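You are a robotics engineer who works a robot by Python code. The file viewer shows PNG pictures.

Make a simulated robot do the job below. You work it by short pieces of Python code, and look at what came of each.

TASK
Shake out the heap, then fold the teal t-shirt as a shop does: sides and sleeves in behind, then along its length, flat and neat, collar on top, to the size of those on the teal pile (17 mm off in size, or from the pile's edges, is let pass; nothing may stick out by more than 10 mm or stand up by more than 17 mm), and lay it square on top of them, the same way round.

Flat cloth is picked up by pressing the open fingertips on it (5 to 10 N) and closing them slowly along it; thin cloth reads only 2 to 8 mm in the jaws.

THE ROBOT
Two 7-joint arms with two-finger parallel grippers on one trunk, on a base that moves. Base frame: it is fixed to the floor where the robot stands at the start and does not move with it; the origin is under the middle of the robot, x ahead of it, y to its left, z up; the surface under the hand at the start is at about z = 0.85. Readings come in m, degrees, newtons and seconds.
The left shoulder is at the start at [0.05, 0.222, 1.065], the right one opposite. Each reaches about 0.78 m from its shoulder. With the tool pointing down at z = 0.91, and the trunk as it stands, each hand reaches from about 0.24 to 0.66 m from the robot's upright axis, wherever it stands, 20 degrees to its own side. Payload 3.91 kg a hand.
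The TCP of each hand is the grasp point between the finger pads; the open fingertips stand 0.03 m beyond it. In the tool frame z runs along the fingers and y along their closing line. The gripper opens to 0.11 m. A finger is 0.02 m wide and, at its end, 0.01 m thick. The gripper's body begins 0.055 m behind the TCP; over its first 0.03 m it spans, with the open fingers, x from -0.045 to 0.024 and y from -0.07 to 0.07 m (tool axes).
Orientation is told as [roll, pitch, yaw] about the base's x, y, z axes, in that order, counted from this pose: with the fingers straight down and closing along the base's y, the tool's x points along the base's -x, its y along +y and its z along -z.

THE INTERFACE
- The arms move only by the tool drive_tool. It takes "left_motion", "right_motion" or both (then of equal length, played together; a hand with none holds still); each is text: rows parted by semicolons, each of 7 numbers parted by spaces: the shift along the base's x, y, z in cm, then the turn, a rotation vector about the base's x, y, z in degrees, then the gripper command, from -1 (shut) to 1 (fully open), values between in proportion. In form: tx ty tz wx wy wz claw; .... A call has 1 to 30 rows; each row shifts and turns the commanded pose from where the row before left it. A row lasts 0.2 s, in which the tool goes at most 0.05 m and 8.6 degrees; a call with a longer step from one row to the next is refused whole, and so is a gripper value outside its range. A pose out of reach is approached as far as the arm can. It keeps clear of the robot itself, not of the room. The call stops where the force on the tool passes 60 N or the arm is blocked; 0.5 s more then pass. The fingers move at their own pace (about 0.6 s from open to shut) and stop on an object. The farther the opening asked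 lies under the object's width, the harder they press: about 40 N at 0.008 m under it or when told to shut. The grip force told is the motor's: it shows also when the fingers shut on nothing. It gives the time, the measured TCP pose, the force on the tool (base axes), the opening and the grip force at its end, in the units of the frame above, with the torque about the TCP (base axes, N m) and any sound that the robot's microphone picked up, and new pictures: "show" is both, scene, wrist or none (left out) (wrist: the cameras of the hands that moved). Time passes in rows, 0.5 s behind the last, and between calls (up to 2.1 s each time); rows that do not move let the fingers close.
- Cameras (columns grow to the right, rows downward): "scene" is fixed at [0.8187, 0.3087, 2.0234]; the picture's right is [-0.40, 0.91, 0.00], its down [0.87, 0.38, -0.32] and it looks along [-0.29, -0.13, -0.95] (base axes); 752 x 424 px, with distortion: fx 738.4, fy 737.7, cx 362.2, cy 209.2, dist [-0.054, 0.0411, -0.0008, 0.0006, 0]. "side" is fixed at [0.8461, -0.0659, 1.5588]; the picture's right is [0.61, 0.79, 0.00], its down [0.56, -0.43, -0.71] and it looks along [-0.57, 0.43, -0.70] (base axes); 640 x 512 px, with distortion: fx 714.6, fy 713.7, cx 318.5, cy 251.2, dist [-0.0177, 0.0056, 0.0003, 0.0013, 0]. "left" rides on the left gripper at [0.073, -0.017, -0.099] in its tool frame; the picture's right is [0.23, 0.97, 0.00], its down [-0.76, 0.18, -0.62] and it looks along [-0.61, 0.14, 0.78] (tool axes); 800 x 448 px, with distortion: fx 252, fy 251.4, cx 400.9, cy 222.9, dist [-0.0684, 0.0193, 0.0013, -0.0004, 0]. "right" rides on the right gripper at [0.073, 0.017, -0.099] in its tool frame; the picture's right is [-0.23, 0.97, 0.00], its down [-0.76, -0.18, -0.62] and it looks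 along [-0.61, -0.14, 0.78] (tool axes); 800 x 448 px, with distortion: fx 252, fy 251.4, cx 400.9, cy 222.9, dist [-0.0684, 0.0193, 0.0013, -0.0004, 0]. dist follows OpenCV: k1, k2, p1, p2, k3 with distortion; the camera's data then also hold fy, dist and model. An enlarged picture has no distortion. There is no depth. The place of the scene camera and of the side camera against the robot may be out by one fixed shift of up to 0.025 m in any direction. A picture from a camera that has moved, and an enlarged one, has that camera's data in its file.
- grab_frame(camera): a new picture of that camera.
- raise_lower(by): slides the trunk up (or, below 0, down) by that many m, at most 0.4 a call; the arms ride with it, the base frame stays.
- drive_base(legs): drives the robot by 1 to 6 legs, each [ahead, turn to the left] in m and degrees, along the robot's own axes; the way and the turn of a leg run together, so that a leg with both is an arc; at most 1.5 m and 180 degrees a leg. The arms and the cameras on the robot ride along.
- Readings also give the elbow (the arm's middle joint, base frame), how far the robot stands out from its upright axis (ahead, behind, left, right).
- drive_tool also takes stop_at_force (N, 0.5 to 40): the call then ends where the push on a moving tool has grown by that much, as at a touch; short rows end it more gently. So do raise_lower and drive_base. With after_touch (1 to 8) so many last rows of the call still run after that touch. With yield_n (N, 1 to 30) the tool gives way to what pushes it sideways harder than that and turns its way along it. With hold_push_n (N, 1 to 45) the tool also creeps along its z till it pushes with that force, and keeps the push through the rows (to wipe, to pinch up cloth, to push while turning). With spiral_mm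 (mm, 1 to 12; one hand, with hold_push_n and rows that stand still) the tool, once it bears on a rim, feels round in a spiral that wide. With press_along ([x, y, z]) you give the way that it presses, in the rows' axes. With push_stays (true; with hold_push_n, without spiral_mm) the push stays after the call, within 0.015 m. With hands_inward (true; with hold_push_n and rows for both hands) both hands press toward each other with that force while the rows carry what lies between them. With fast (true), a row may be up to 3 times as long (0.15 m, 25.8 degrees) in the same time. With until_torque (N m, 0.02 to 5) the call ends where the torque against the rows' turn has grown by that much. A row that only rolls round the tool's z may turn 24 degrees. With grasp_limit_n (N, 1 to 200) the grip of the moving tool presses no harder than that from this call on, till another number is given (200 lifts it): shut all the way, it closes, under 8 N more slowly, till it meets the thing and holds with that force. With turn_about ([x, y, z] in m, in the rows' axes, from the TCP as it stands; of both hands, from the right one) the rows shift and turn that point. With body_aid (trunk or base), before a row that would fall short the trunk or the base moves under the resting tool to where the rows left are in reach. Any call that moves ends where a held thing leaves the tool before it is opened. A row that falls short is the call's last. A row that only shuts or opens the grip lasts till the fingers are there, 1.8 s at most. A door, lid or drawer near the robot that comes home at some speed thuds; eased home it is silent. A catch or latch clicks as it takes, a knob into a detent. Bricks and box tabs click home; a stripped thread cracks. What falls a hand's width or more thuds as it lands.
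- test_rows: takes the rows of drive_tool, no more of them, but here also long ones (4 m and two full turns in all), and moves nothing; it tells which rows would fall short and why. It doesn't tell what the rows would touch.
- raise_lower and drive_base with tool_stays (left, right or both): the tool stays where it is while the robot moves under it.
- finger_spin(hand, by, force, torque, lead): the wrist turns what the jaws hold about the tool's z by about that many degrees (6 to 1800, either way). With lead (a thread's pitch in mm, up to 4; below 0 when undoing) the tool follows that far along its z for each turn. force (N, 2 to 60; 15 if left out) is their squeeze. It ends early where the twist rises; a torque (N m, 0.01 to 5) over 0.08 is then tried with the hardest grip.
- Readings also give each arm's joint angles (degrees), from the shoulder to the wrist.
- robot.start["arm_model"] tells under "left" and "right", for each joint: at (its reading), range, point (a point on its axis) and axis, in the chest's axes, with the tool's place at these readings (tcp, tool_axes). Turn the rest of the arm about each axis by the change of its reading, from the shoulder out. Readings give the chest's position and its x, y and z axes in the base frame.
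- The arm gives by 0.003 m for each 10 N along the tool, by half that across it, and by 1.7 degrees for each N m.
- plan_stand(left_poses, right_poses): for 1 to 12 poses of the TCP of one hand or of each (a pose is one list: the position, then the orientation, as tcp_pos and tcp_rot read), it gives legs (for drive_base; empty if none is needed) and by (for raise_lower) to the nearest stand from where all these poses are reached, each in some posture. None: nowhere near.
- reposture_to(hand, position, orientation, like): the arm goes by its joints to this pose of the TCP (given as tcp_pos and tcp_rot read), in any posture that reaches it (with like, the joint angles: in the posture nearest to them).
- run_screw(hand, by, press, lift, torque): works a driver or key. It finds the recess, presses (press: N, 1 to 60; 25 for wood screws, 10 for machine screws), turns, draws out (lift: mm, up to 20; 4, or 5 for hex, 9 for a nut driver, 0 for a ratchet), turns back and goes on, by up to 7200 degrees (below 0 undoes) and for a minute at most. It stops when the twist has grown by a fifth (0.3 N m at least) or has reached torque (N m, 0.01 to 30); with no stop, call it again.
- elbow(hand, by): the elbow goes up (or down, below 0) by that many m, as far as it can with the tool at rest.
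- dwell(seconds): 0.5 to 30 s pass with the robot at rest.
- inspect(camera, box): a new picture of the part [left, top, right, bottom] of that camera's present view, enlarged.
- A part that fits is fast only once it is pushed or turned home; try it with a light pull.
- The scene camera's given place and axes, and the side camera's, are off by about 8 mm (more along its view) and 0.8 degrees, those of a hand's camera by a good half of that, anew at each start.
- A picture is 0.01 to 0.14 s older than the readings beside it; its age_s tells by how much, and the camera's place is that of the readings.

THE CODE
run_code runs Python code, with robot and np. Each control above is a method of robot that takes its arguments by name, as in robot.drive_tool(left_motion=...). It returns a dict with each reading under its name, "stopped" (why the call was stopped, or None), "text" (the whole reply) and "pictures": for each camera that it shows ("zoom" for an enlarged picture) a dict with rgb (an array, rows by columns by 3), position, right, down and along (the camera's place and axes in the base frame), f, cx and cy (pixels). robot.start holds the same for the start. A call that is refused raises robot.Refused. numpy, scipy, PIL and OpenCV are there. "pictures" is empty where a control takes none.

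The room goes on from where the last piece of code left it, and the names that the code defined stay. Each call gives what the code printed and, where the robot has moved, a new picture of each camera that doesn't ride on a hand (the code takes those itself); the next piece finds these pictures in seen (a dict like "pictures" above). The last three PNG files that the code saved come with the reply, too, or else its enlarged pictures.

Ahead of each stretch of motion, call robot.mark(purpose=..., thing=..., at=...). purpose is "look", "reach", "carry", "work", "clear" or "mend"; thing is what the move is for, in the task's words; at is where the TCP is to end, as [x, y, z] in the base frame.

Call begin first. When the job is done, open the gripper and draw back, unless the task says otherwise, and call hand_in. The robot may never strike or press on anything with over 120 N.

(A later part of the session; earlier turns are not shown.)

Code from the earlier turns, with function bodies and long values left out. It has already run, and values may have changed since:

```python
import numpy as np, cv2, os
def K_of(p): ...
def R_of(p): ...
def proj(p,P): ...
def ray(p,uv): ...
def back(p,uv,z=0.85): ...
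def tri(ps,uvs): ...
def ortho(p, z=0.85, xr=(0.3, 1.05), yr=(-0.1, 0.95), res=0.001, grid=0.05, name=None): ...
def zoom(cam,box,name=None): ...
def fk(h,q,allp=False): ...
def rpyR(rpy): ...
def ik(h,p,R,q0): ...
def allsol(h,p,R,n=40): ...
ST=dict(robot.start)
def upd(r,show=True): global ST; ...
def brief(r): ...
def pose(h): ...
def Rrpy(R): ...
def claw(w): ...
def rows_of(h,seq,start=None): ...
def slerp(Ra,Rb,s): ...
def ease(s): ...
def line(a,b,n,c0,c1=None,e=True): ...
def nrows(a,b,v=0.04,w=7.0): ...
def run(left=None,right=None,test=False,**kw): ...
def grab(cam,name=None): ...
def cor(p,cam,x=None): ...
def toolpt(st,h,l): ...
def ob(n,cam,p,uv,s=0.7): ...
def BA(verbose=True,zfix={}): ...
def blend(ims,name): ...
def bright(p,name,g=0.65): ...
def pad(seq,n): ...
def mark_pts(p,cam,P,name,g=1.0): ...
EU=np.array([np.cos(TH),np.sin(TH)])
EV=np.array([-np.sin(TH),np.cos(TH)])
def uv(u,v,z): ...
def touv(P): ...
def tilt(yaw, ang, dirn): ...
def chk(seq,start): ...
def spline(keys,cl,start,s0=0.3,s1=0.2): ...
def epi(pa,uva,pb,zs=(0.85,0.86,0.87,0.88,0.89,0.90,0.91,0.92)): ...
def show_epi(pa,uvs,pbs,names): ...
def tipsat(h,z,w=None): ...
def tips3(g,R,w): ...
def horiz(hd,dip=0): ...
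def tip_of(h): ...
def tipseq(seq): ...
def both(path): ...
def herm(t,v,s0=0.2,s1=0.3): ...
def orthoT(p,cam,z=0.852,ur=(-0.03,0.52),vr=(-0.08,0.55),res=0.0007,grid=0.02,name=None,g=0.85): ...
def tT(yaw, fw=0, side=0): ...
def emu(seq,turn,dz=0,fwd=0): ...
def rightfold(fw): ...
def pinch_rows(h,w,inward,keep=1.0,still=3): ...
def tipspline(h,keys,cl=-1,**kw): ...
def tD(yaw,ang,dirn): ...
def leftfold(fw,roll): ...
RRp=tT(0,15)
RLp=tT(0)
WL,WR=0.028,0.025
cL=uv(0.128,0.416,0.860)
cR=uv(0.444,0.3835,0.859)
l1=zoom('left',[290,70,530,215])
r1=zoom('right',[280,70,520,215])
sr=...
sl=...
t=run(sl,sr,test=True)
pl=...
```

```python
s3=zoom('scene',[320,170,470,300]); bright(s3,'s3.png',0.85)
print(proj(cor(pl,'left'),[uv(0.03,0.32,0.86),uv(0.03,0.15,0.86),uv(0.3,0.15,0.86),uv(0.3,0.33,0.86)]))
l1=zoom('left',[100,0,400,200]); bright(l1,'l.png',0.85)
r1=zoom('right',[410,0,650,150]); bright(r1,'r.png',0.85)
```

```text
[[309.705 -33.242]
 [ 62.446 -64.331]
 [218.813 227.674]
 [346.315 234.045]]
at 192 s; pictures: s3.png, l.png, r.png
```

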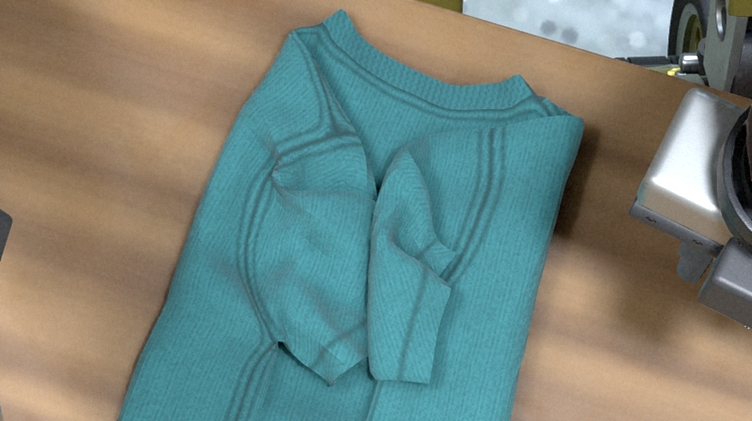

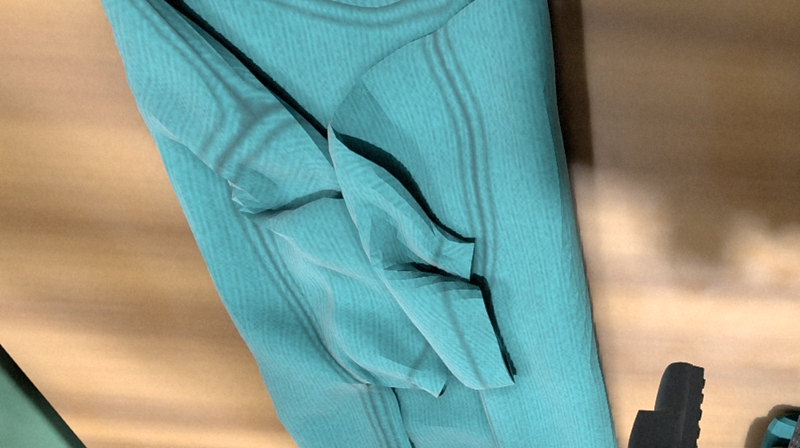

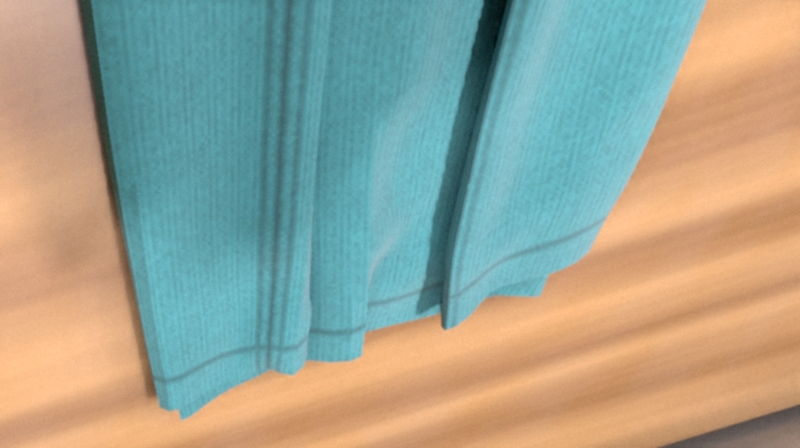

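```python
S3=cor(s3,'scene');L1=cor(l1,'left')
for n,a,b in(('L loop top',(402,152),(330,125)),('L cuff low',(430,382),(514,385)),('L cuff mid',(450,287),(482,290)),('L cuff top',(455,252),(474,242)),('L loop low',(374,379),(470,388)),('R cuff low',(330,384),(440,397)),('R ridge',(272,178),(232,183)),('R shoulder',(335,133),(240,103)),('L shoulder',(491,128),(432,35)),('R armpit',(278,342),(372,388))):
    X,e=tri([S3,L1],[a,b]); print(n,touv(X),np.round(e,4))
orthoT(r1,'right',z=0.856,ur=(0.35,0.49),vr=(0.12,0.36),res=0.0003,grid=0.01,name='o1.png')
orthoT(pl,'left',z=0.856,ur=(0.0,0.49),vr=(0.10,0.38),res=0.0006,grid=0.02,name='o2.png');
```

```text
L loop top [0.091 0.237 0.876] [0. 0.]
L cuff low [0.199 0.284 0.873] [0. 0.]
L cuff mid [0.15  0.28  0.874] [0. 0.]
L cuff top [0.131 0.278 0.868] [0.001 0.001]
L loop low [0.204 0.258 0.868] [0.001 0.001]
R cuff low [0.213 0.238 0.864] [0.001 0.001]
R ridge [0.117 0.177 0.86 ] [0.002 0.002]
R shoulder [0.087 0.201 0.868] [0.002 0.002]
L shoulder [0.06  0.277 0.86 ] [0.001 0.001]
R armpit [0.203 0.209 0.874] [0.002 0.002]
at 192 s; pictures: o1.png, o2.png
```

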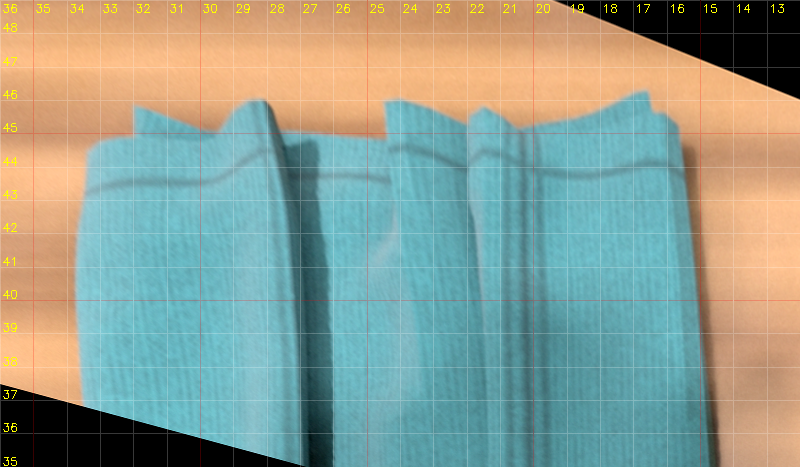

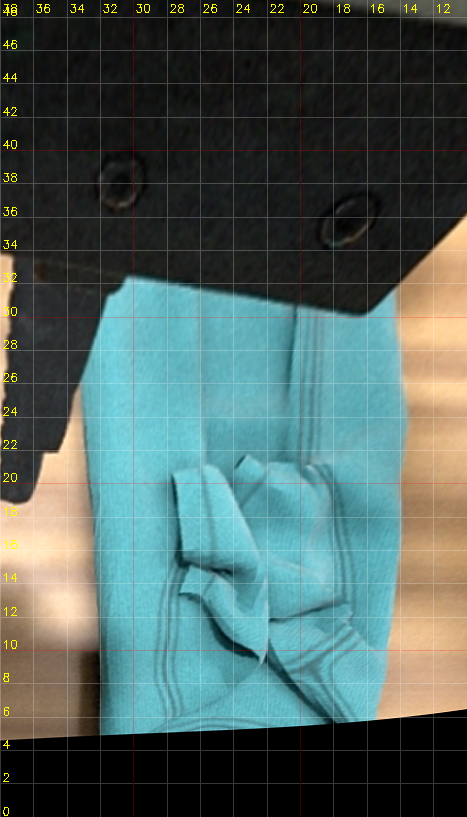

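```python
RT=np.eye(3); RT[:2,0]=EU; RT[:2,1]=EV   # table axes -> base axes
def dirT(inw,fwd,sgn):
    # finger direction: tipped inw degrees toward the strip's middle (sgn=+1: toward +v), fwd degrees toward +u
    a,b=np.radians(inw),np.radians(fwd)
    return np.array([np.sin(b),sgn*np.sin(a)*np.cos(b),-np.cos(a)*np.cos(b)])
def orient(d,N,ys):
    # tool z along d, tool y (times ys) toward N; all in table axes
    d=np.array(d,float); d/=np.linalg.norm(d); n=np.array(N,float)-np.dot(N,d)*d; n/=np.linalg.norm(n)
    y=ys*n; return RT@np.c_[np.cross(y,d),y,d]
def sideR(h,inw,fwd,theta,ys=1):
    # the hand at a side edge; theta: how far the held patch is turned over (hem up and toward the robot)
    sgn=1 if h=='right' else -1
    d=dirT(inw,fwd,sgn)
    e=np.array([1.,0,0]); e=e-(e@d)*d; e/=np.linalg.norm(e)
    n0=np.cross(d,e); n0*=np.sign(-sgn*n0[1]) if abs(n0[1])>1e-6 and inw<89 else -np.sign(n0[2])
    th=np.radians(theta)
    return orient(d,np.cos(th)*n0+np.sin(th)*e,ys)
print(sideR('left',0,0,0),rpyR([0,0,6])); print(Rrpy(sideR('right',0,0,0)),Rrpy(sideR('right',20,15,0)),Rrpy(sideR('left',45,0,180)))
HK=[(0.440,0.856,20,20,0),(0.425,0.90,32,16,25),(0.385,0.96,48,10,55),(0.32,1.0,60,4,80),(0.24,1.015,62,0,100),(0.16,0.99,58,-4,125),(0.09,0.935,50,-8,152),(0.052,0.877,42,-10,175)]
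def hemfold(K,vR=0.173,vL=0.312):
    Rr=[(uv(u,vR,z),sideR('right',a,b,th),0) for u,z,a,b,th in K]; L=[(uv(u,vL,z),sideR('left',a,b,th),0) for u,z,a,b,th in K]
    return tipseq(L),tipseq(Rr)
cur=ST['robot x, y, heading'][2]-6
for hdg,dz in((0,0),(-6,0),(-6,-0.04),(-6,0.04),(-10,0)):
    L,Rr=hemfold([(0.40,0.96,20,20,0)]+HK)
    Rr=[(Rr[0][0],sideR('right',10,20,90),0)]+Rr; L=[L[0]]+L
    print(hdg,dz,end=' ')
    run(emu(L,hdg-cur,dz),emu(Rr,hdg-cur,dz),test=True)
```

```text
[[-0.995 -0.105  0.   ]
 [-0.105  0.995  0.   ]
 [ 0.     0.    -1.   ]] [[-0.995 -0.105  0.   ]
 [-0.105  0.995  0.   ]
 [ 0.     0.    -1.   ]]
[   0.    0. -174.] [ -20.647   14.076 -179.236] [  45.    0. -174.]
0 0 every row is in reach
-6 0 every row is in reach
-6 -0.04 every row is in reach
-6 0.04 every row is in reach
-10 0 every row is in reach
at 192 s; pictures: scene, side
```

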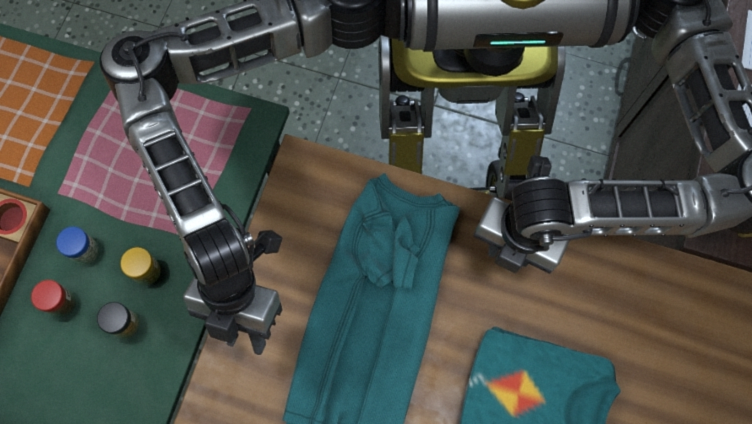

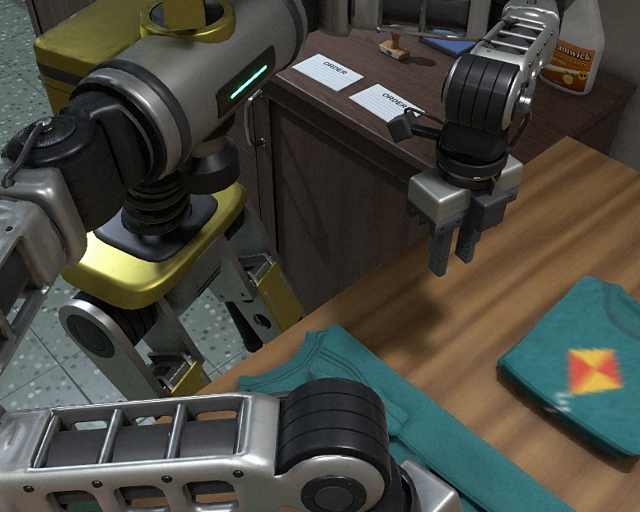

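```python
robot.mark(purpose='mend',thing='left sleeve of the teal t-shirt (unfold its end)',at=[float(v) for v in uv(0.163,0.289,0.895)])
r=upd(robot.drive_base(legs=[[0,-25.5]],tool_stays='both'))
Rc=tT(3,0,-25); cg=uv(0.163,0.2765,0.8675)
pre=cg-Rc[:,2]*0.035
sl=tipspline('left',[(7,pre,Rc)],claw(0.026))
t=run(sl,test=True)
if 'every row' in t['text']:
    r=run(sl)
    g=tipseq([(cg,Rc,0)])[0]
    z=zoom('left',[290,70,530,215]); mark_pts(z,'left',tips3(g[0],Rc,0.026),'m.png',0.8); zA=z
    z=zoom('scene',[350,200,460,300]); mark_pts(z,'scene',tips3(g[0],Rc,0.026),'m2.png',0.8)
```

```text
t 196.1 stopped: None
  left [0.4929, 0.4056, 1.0206] [-0.1, -0.2, -3.9] F [-1.3, 1.5, 1.9] w 0.0282 g 0.0 q [90, 46, -76, 125, 98, -102, 76]
  right [0.7467, 0.1179, 1.0179] [8.3, -17.7, 3.5] F [-0.2, -0.8, 1.7] w 0.0309 g 0.1 q [95, 30, -88, 74, -92, 77, -140]
  base [0.1541, 0.2549, 0.2] chest [0.1528, 0.2546, 1.1424] []
every row is in reach
t 197.9 stopped: None
  left [0.5267, 0.3119, 0.9263] [-24.8, 1.2, 9.0] F [-1.6, 2.0, 0.2] w 0.0252 g 0.0 q [71, 42, -78, 119, 81, -72, 84]
  right [0.7466, 0.118, 1.018] [8.3, -17.8, 3.5] F [0.1, -0.9, 1.6] w 0.0309 g 0.3 q [95, 30, -88, 74, -92, 77, -140]
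  base [0.1541, 0.2549, 0.2] chest [0.1528, 0.2547, 1.1424] ["left joints allow a turn about the tool's z of: [250.0, -90.0]"]
at 198 s; pictures: scene, side, m.png, m2.png
```

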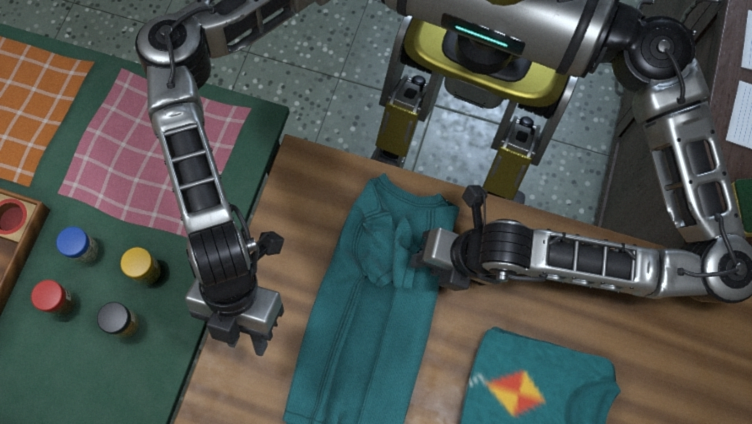

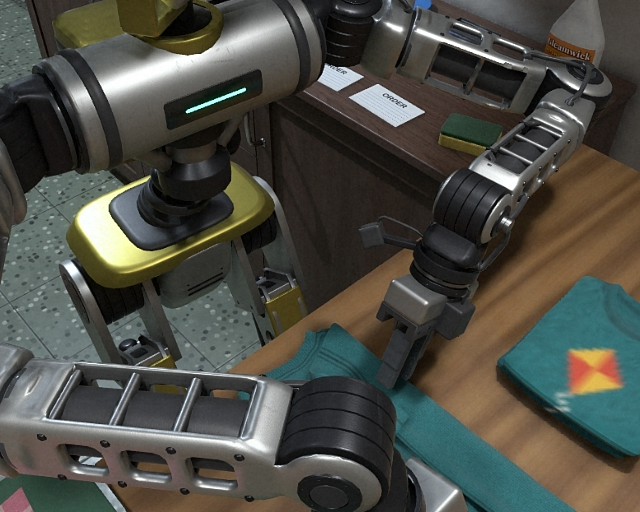

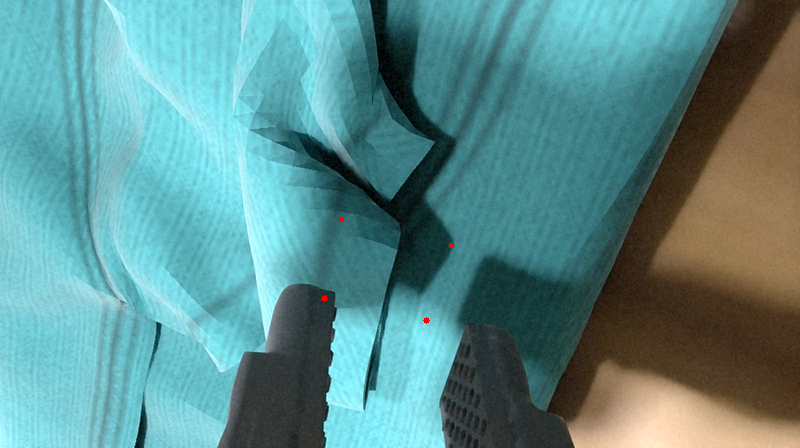

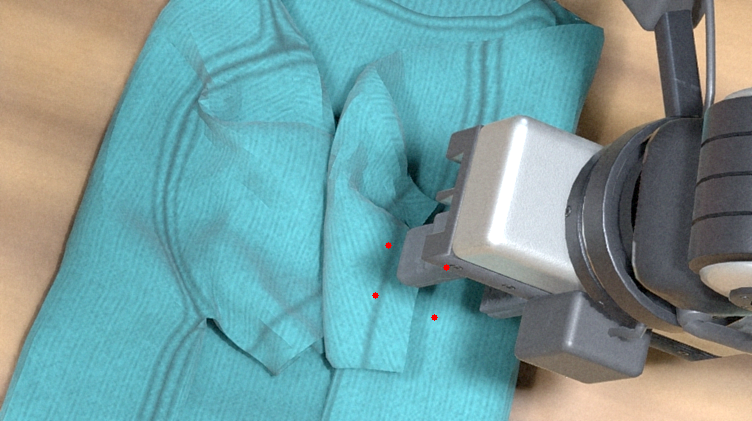

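```python
cg=uv(0.163,0.274,0.8668)
sl=tipspline('left',[(4,cg,Rc)],claw(0.026)); e=tipseq([(cg+np.r_[EV*-0.002,0.001],Rc,-1)])[0]; sl+=[e,e]
r=run(sl)
sl=tipspline('left',[(3,uv(0.165,0.267,0.884),tT(6,0,-18))],-1)
r=run(sl)
z=zoom('left',[250,40,570,220]); bright(z,'m.png',0.8)
```

```text
t 199.7 stopped: None
  left [0.5282, 0.2917, 0.8953] [-25.2, 1.5, 8.4] F [-0.9, 1.6, 0.5] w 0.002 g 40.2 q [69, 38, -81, 116, 78, -68, 84]
  right [0.7467, 0.118, 1.018] [8.3, -17.8, 3.5] F [-0.7, -1.3, 1.1] w 0.0309 g 0.1 q [96, 30, -88, 74, -92, 77, -140]
  base [0.1541, 0.2549, 0.2] chest [0.1528, 0.2547, 1.1418] ["left joints allow a turn about the tool's z of: [260.0, -90.0]"]
t 200.8 stopped: None
  left [0.5309, 0.2846, 0.9127] [-18.1, 1.7, 11.8] F [-1.2, 2.0, 0.5] w 0.002 g 40.3 q [74, 32, -82, 114, 79, -77, 91]
  right [0.7466, 0.1181, 1.0179] [8.3, -17.8, 3.5] F [-0.4, -2.4, 0.6] w 0.0309 g 0.1 q [95, 30, -88, 74, -92, 77, -140]
  base [0.1541, 0.2549, 0.2] chest [0.1528, 0.2548, 1.1418] ["left joints allow a turn about the tool's z of: [260.0, -80.0]"]
at 201 s; pictures: scene, side, m.png
```

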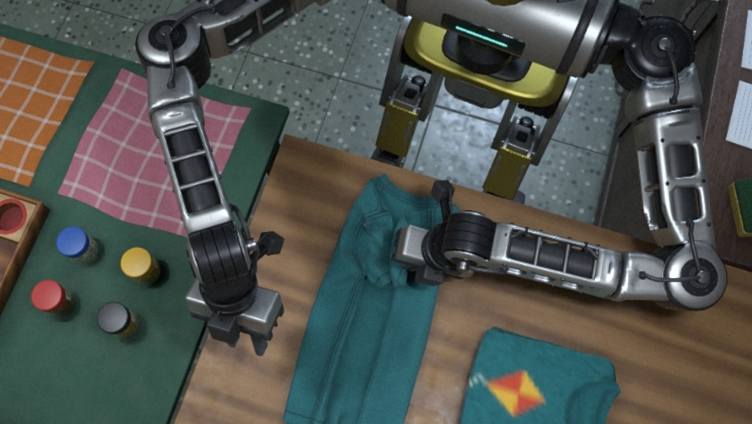

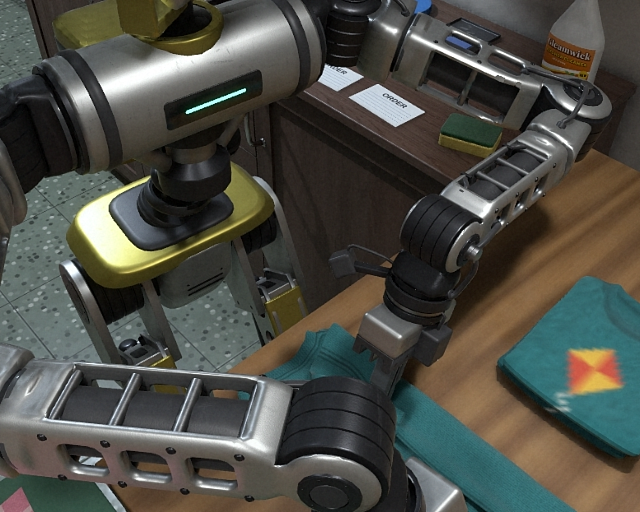

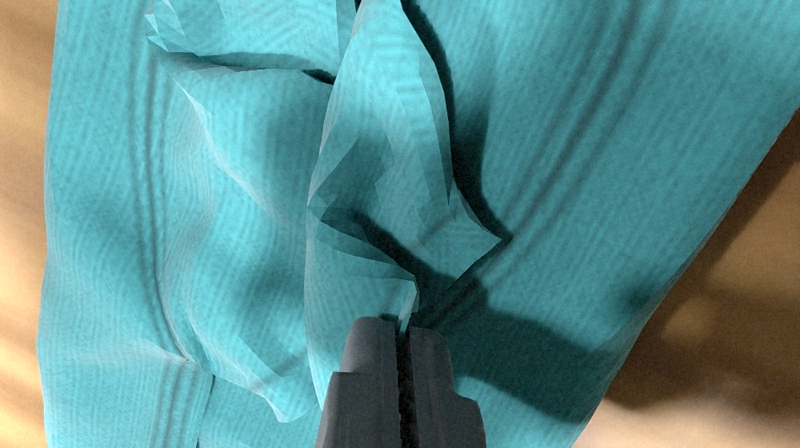

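```python
sl=tipspline('left',[(4,uv(0.168,0.250,0.897),tT(14,0,-4)),(8,uv(0.173,0.228,0.888),tD(24,12,118)),(12,uv(0.175,0.217,0.874),tD(30,24,120))],-1)
sr=tipspline('right',[(12,uv(0.41,0.09,0.975),sideR('right',12,20,90))],claw(0.03))
print(chk(sl,pose('left')),chk(sr,pose('right')))
t=run(sl,sr,test=True)
if 'every row' in t['text'] and chk(sr,pose('right'))[2]<8.6:
    r=run(sl,sr)
    z=zoom('left',[220,10,640,245]); bright(z,'m.png',0.8)
    s3=zoom('scene',[220,150,560,424]); orthoT(s3,'scene',name='o1.png')
```

```text
(12, np.float64(0.0086), np.float64(4.66)) (12, np.float64(0.0047), np.float64(7.62))
every row is in reach
t 203.6 stopped: None
  left [0.5551, 0.2153, 0.9016] [24.2, 0.1, 36.1] F [-0.7, 2.7, -0.9] w 0.002 g 40.2 q [85, -8, -97, 63, 96, -105, 108]
  right [0.7849, 0.1179, 1.0027] [20.0, 12.1, -84.1] F [-2.1, 0.4, -0.5] w 0.0309 g 0.1 q [92, 26, -86, 62, -91, 72, -58]
  base [0.1541, 0.2549, 0.2] chest [0.1528, 0.2547, 1.1411] ["left joints allow a turn about the tool's z of: [280.0, -60.0]", "right joints allow a turn about the tool's z of: [230.0, -110.0]"]
at 204 s; pictures: scene, side, m.png, o1.png
```

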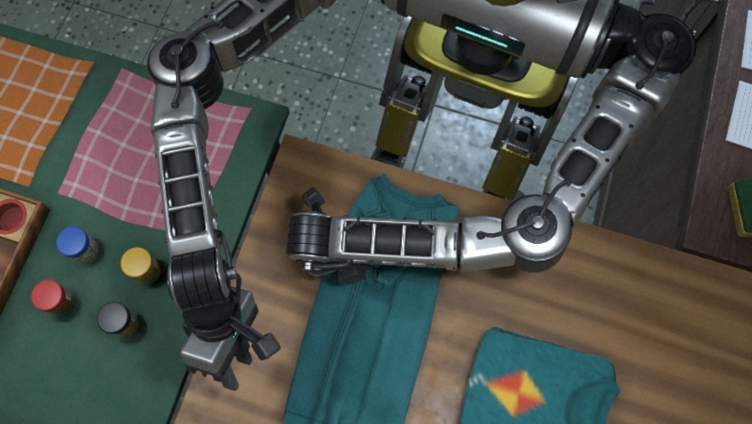

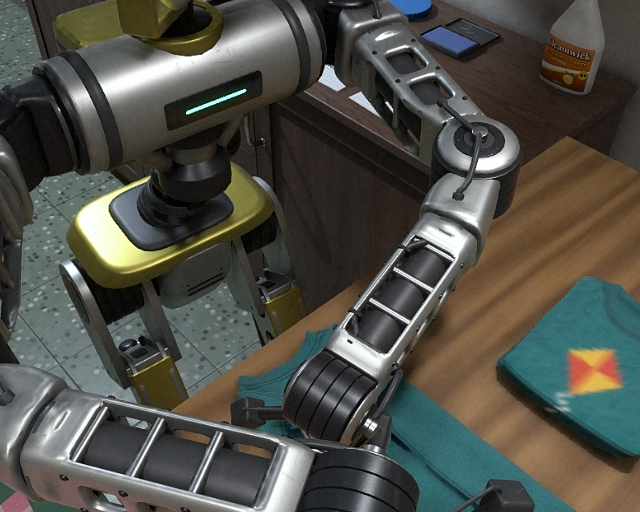

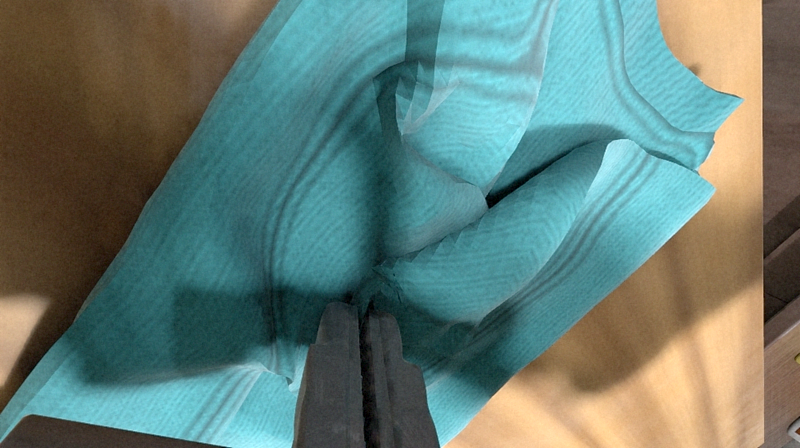

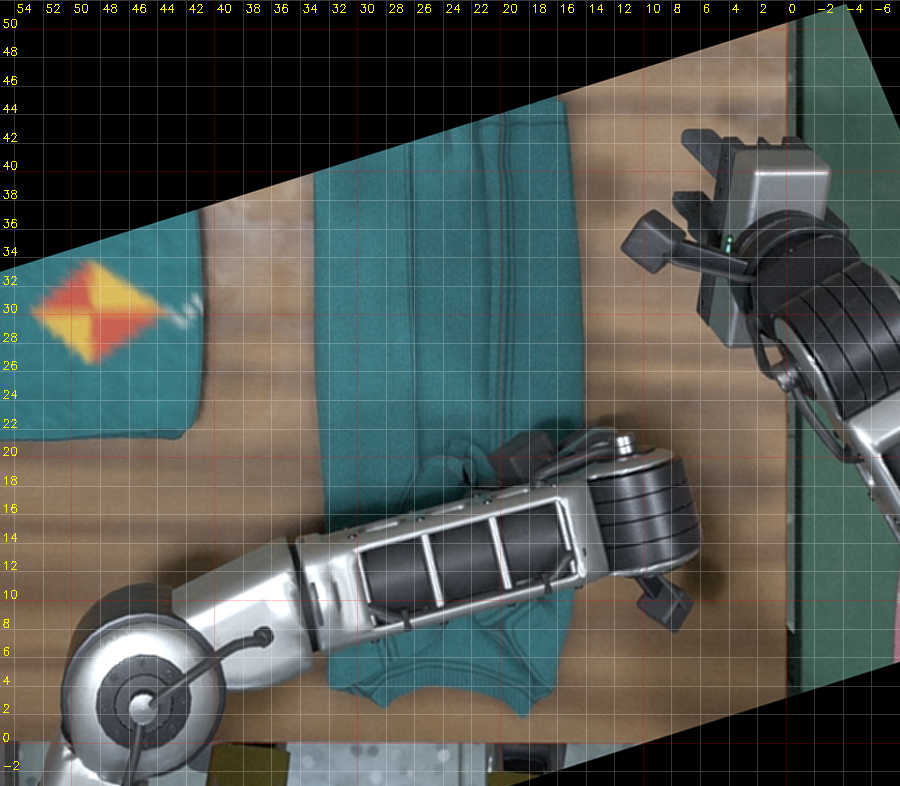

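```python
z=zoom('left',[370,70,600,225]); bright(z,'m.png',0.7)
pl=grab('left'); orthoT(pl,'left',z=0.866,ur=(0.0,0.26),vr=(0.12,0.36),res=0.0004,grid=0.02,name='o1.png');
```

```text
at 204 s; pictures: m.png, o1.png
```

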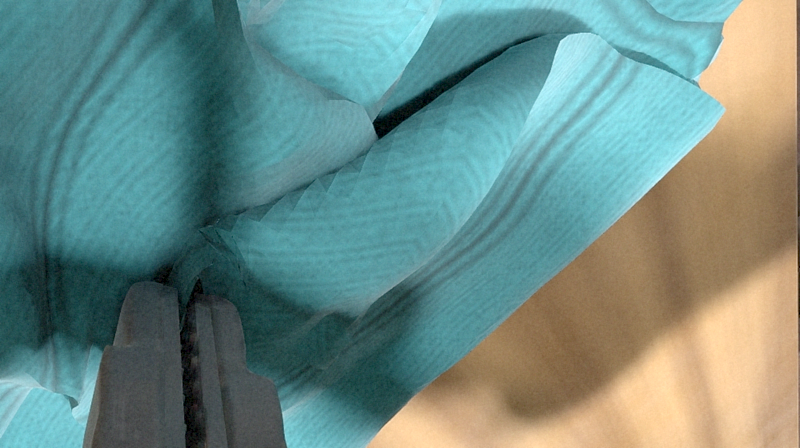

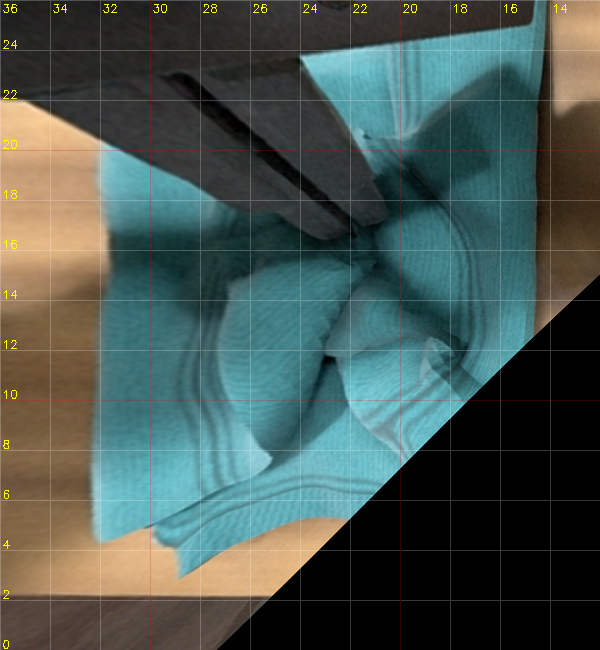

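```python
sl=tipspline('left',[(4,uv(0.172,0.245,0.908),tD(26,12,118)),(7,uv(0.168,0.262,0.928),tD(24,6,118))],-1)
r=run(sl)
z=zoom('left',[280,30,640,235]); bright(z,'m.png',0.7)
```

```text
t 205.5 stopped: None
  left [0.537, 0.2684, 0.9574] [6.0, 0.4, 29.9] F [1.4, 1.8, -0.3] w 0.002 g 40.3 q [91, 15, -90, 98, 93, -95, 113]
  right [0.7849, 0.1172, 1.0023] [20.1, 12.1, -83.9] F [-1.1, 0.2, 0.8] w 0.0309 g 0.0 q [91, 26, -86, 62, -91, 72, -58]
  base [0.1541, 0.2549, 0.2] chest [0.1528, 0.2545, 1.1442] ["left joints allow a turn about the tool's z of: [280.0, -60.0]"]
at 206 s; pictures: scene, side, m.png
```

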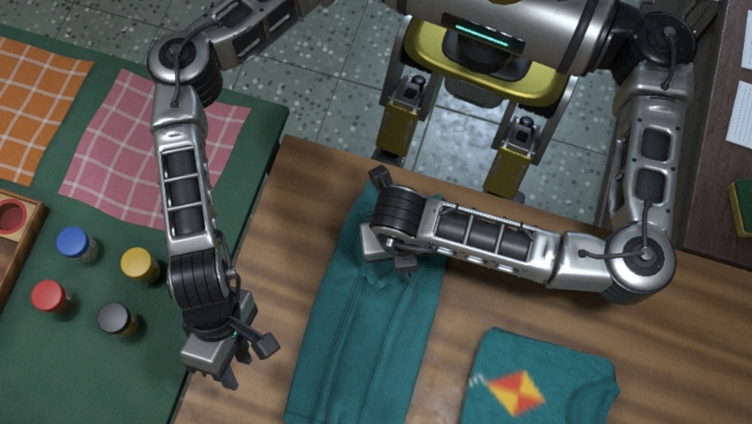

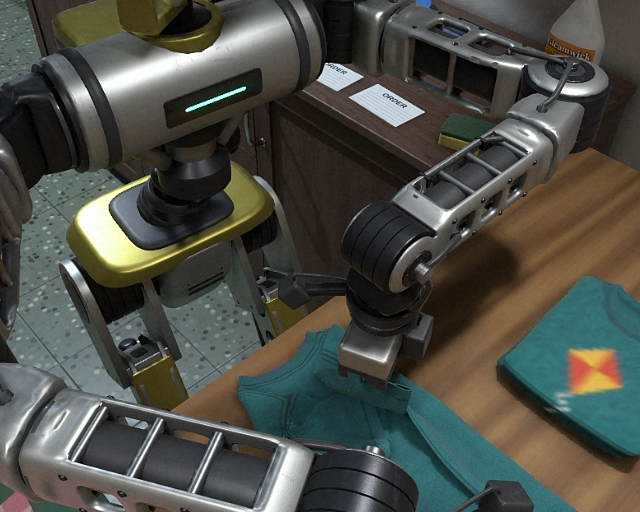

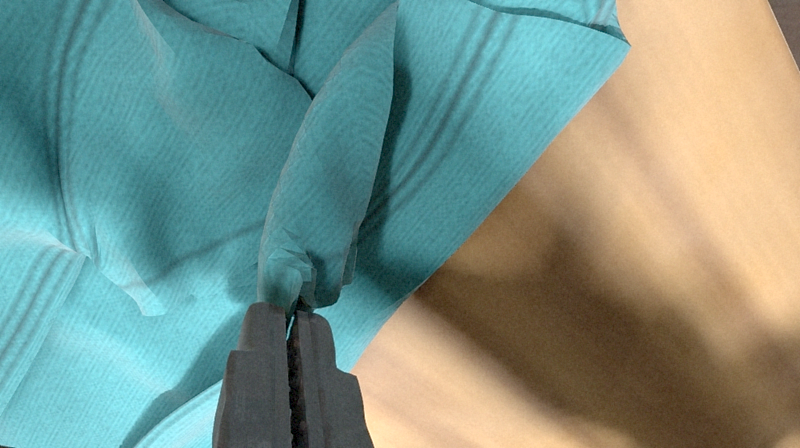

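```python
sl=tipspline('left',[(4,uv(0.173,0.232,0.902),tD(27,15,118)),(8,uv(0.176,0.208,0.872),tD(30,26,120))],-1)
sl.append((sl[-1][0],sl[-1][1],claw(0.013)))
r=run(sl)
sl=tipspline('left',[(3,uv(0.184,0.193,0.903),tD(30,24,120)),(11,uv(0.17,0.315,0.945),tT(-10,0,-15))],([0,3,11],[claw(0.013),claw(0.013),claw(0.026)]))
print(chk(sl,pose('left')))
t=run(sl,test=True)
if 'every row' in t['text']:
    r=run(sl)
    l1=zoom('left',[180,0,520,220]); bright(l1,'l.png',0.8)
    s3=zoom('scene',[320,170,470,300]); bright(s3,'s3.png',0.85)
    s4=zoom('scene',[220,150,560,424]); orthoT(s4,'scene',name='o1.png')
```

```text
t 207.8 stopped: None
  left [0.5562, 0.2066, 0.8989] [26.0, -0.1, 36.2] F [0.6, 3.6, 1.1] w 0.0129 g 0.1 q [84, -12, -98, 58, 96, -106, 106]
  right [0.7849, 0.1175, 1.0024] [20.1, 12.0, -83.9] F [-1.0, -0.2, 1.6] w 0.0309 g 0.0 q [91, 26, -86, 62, -91, 72, -58]
  base [0.1541, 0.2549, 0.2] chest [0.1528, 0.2548, 1.1442] ["left joints allow a turn about the tool's z of: [270.0, -70.0]"]
(11, np.float64(0.0251), np.float64(6.95))
every row is in reach
t 210.6 stopped: None
  left [0.5325, 0.3308, 0.9748] [-15.0, -2.8, -3.9] F [-1.5, 2.0, -1.3] w 0.0259 g 0.0 q [87, 40, -83, 117, 92, -80, 72]
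  right [0.785, 0.1173, 1.0022] [20.1, 12.1, -83.9] F [0.0, -0.6, 1.4] w 0.0309 g 0.1 q [92, 26, -86, 62, -91, 72, -58]
  base [0.1541, 0.2549, 0.2] chest [0.1529, 0.2546, 1.1421] ["left joints allow a turn about the tool's z of: [240.0, -100.0]"]
at 211 s; pictures: scene, side, l.png, s3.png, o1.png
```

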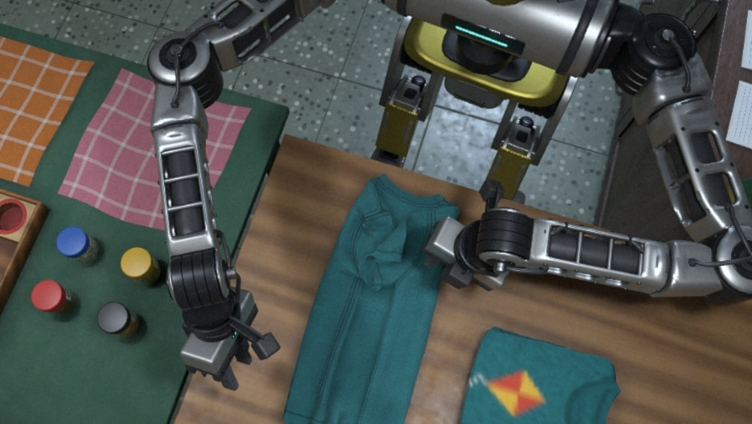

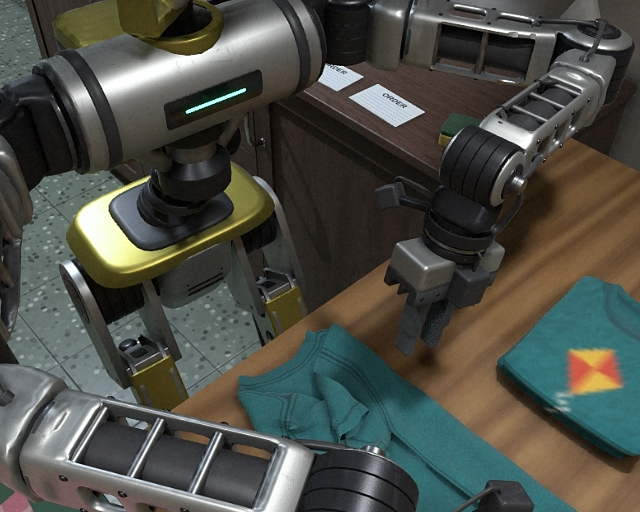

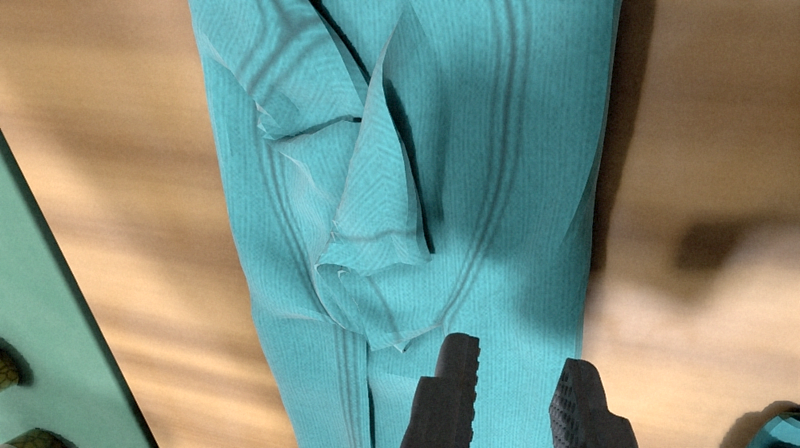

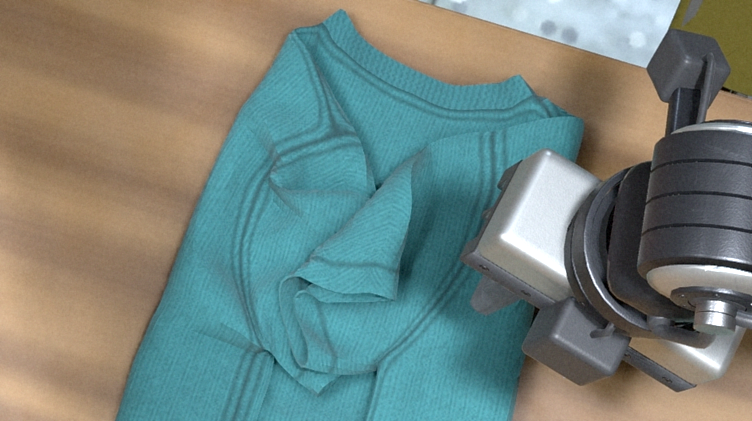

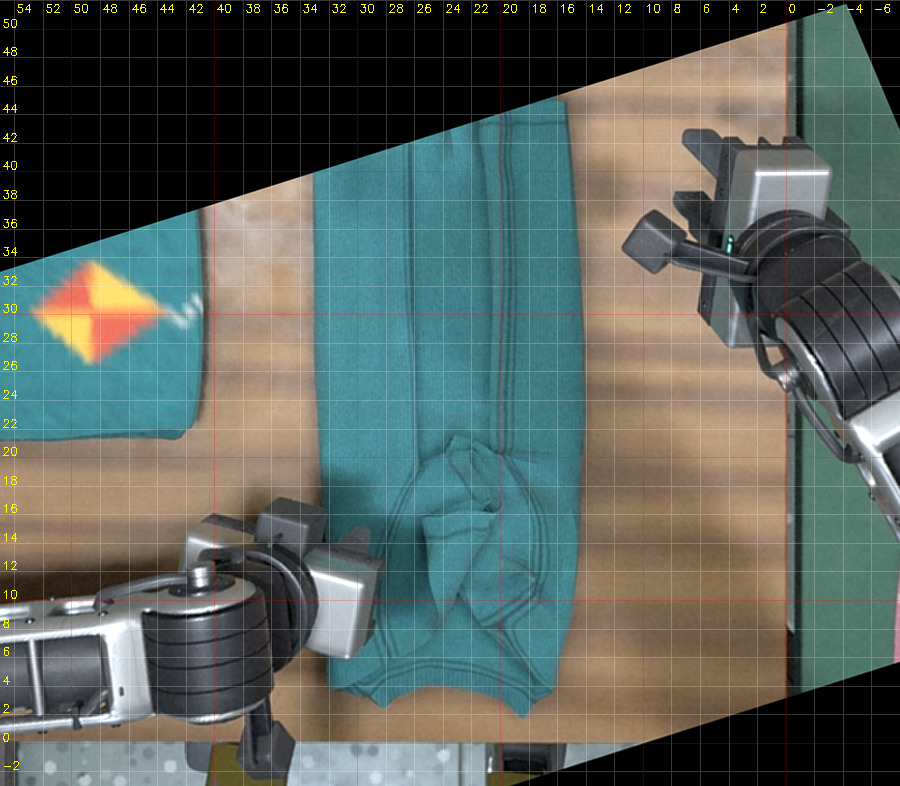

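```python
S3=cor(s3,'scene');L1=cor(l1,'left')
for n,a,b in(('tip',(396,300),(431,256)),('stitch at edge',(399,268),(420,228)),('loop',(283,280),(316,266)),('stitch at loop',(310,258),(335,235)),('top',(418,157),(410,2)),('low corner',(320,392),(403,352))):
    X,e=tri([S3,L1],[a,b]); print(n,touv(X),np.round(e,4))
s1=zoom('side',[260,340,420,470]); bright(s1,'s1.png',0.85)
```

```text
tip [0.163 0.256 0.871] [0. 0.]
stitch at edge [0.15  0.254 0.878] [0.001 0.001]
loop [0.173 0.201 0.878] [0. 0.]
stitch at loop [0.158 0.211 0.875] [0.001 0.001]
top [0.081 0.244 0.85 ] [0.002 0.002]
low corner [0.217 0.234 0.864] [0. 0.]
at 211 s; pictures: s1.png
```

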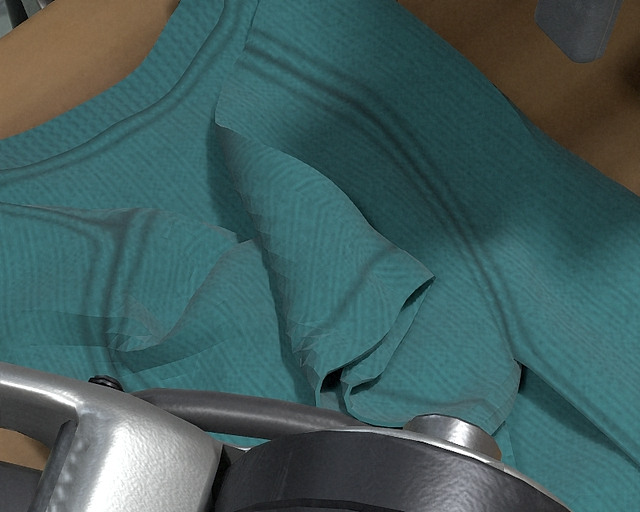

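```python
Rc=tT(-3,0,-25); cg=uv(0.149,0.2465,0.8685)
robot.mark(purpose='mend',thing='left sleeve of the teal t-shirt (unfold its corner)',at=[float(v) for v in cg-Rc[:,2]*0.03])
sl=tipspline('left',[(5,cg-Rc[:,2]*0.03,Rc),(9,cg,Rc)],claw(0.026)); e=tipseq([(cg+np.r_[EV*-0.002,0.001],Rc,-1)])[0]; sl+=[e,e]
fl=[(4,uv(0.143,0.236,0.898),tT(-15,0,-12)),(8,uv(0.131,0.208,0.902),tT(-38,0,0)),(13,uv(0.123,0.186,0.877),tD(-58,12,40))]
t=run(sl+tipseq(spline(fl,-1,(cg,Rc))),test=True)
if 'every row' in t['text']:
    r=run(sl)
    z=zoom('left',[250,40,570,220]); bright(z,'m.png',0.8)
```

```text
every row is in reach
t 213.2 stopped: None
  left [0.5169, 0.2627, 0.8961] [-24.5, -1.3, 3.5] F [-1.0, 2.4, 0.2] w 0.0023 g 39.6 q [74, 33, -88, 116, 76, -66, 86]
  right [0.7849, 0.1174, 1.0023] [20.1, 12.0, -83.9] F [0.0, -0.6, 1.3] w 0.0309 g 0.1 q [92, 26, -86, 62, -91, 72, -58]
  base [0.1541, 0.2549, 0.2] chest [0.1528, 0.2547, 1.142] ["left joints allow a turn about the tool's z of: [260.0, -90.0]"]
at 213 s; pictures: scene, side, m.png
```

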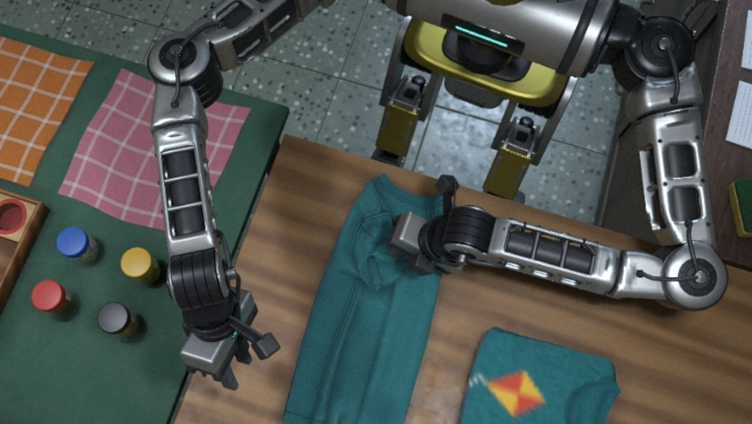

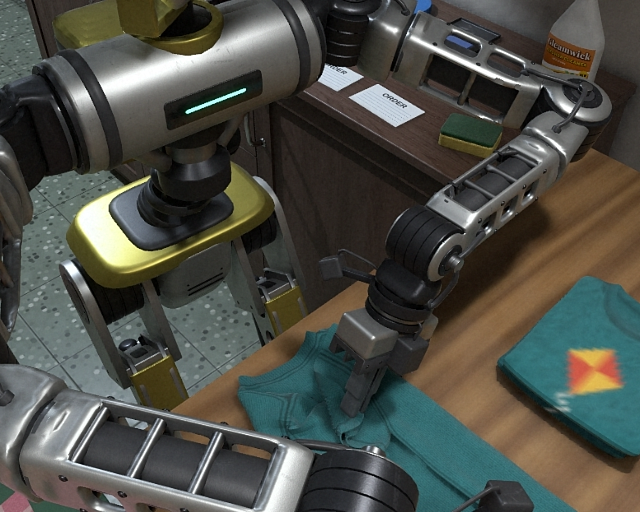

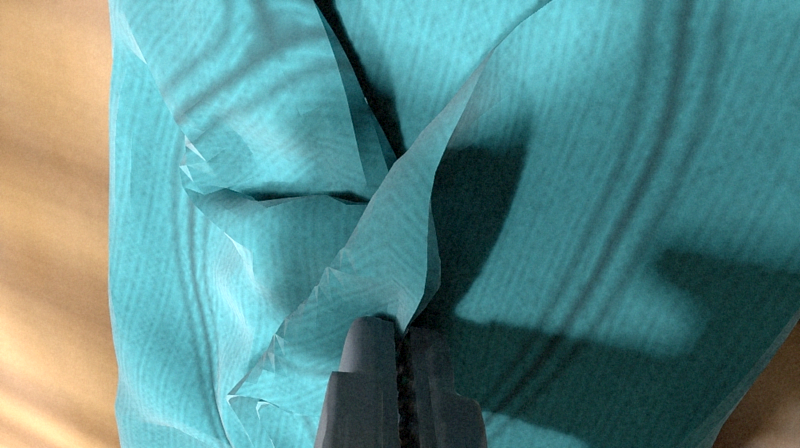

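```python
sl=tipspline('left',fl,-1)
r=run(sl)
pl=grab('left'); bright(pl,'l.png',0.8)
s1=zoom('side',[230,320,420,470]); bright(s1,'s1.png',0.85)
s4=zoom('scene',[220,150,560,424]); orthoT(s4,'scene',name='o1.png');
```

```text
t 216.2 stopped: None
  left [0.4945, 0.1855, 0.9064] [11.7, 2.1, -51.8] F [1.4, 0.6, -1.7] w 0.0023 g 40.1 q [89, -4, -98, 96, 82, -92, 48]
  right [0.7849, 0.1174, 1.0024] [20.1, 12.0, -83.9] F [-0.8, -0.7, 1.5] w 0.0309 g 0.1 q [92, 26, -86, 62, -91, 72, -58]
  base [0.1541, 0.2549, 0.2] chest [0.1528, 0.2546, 1.1424] ["left joints allow a turn about the tool's z of: [220.0, -130.0]"]
at 217 s; pictures: scene, side, l.png, s1.png, o1.png
```

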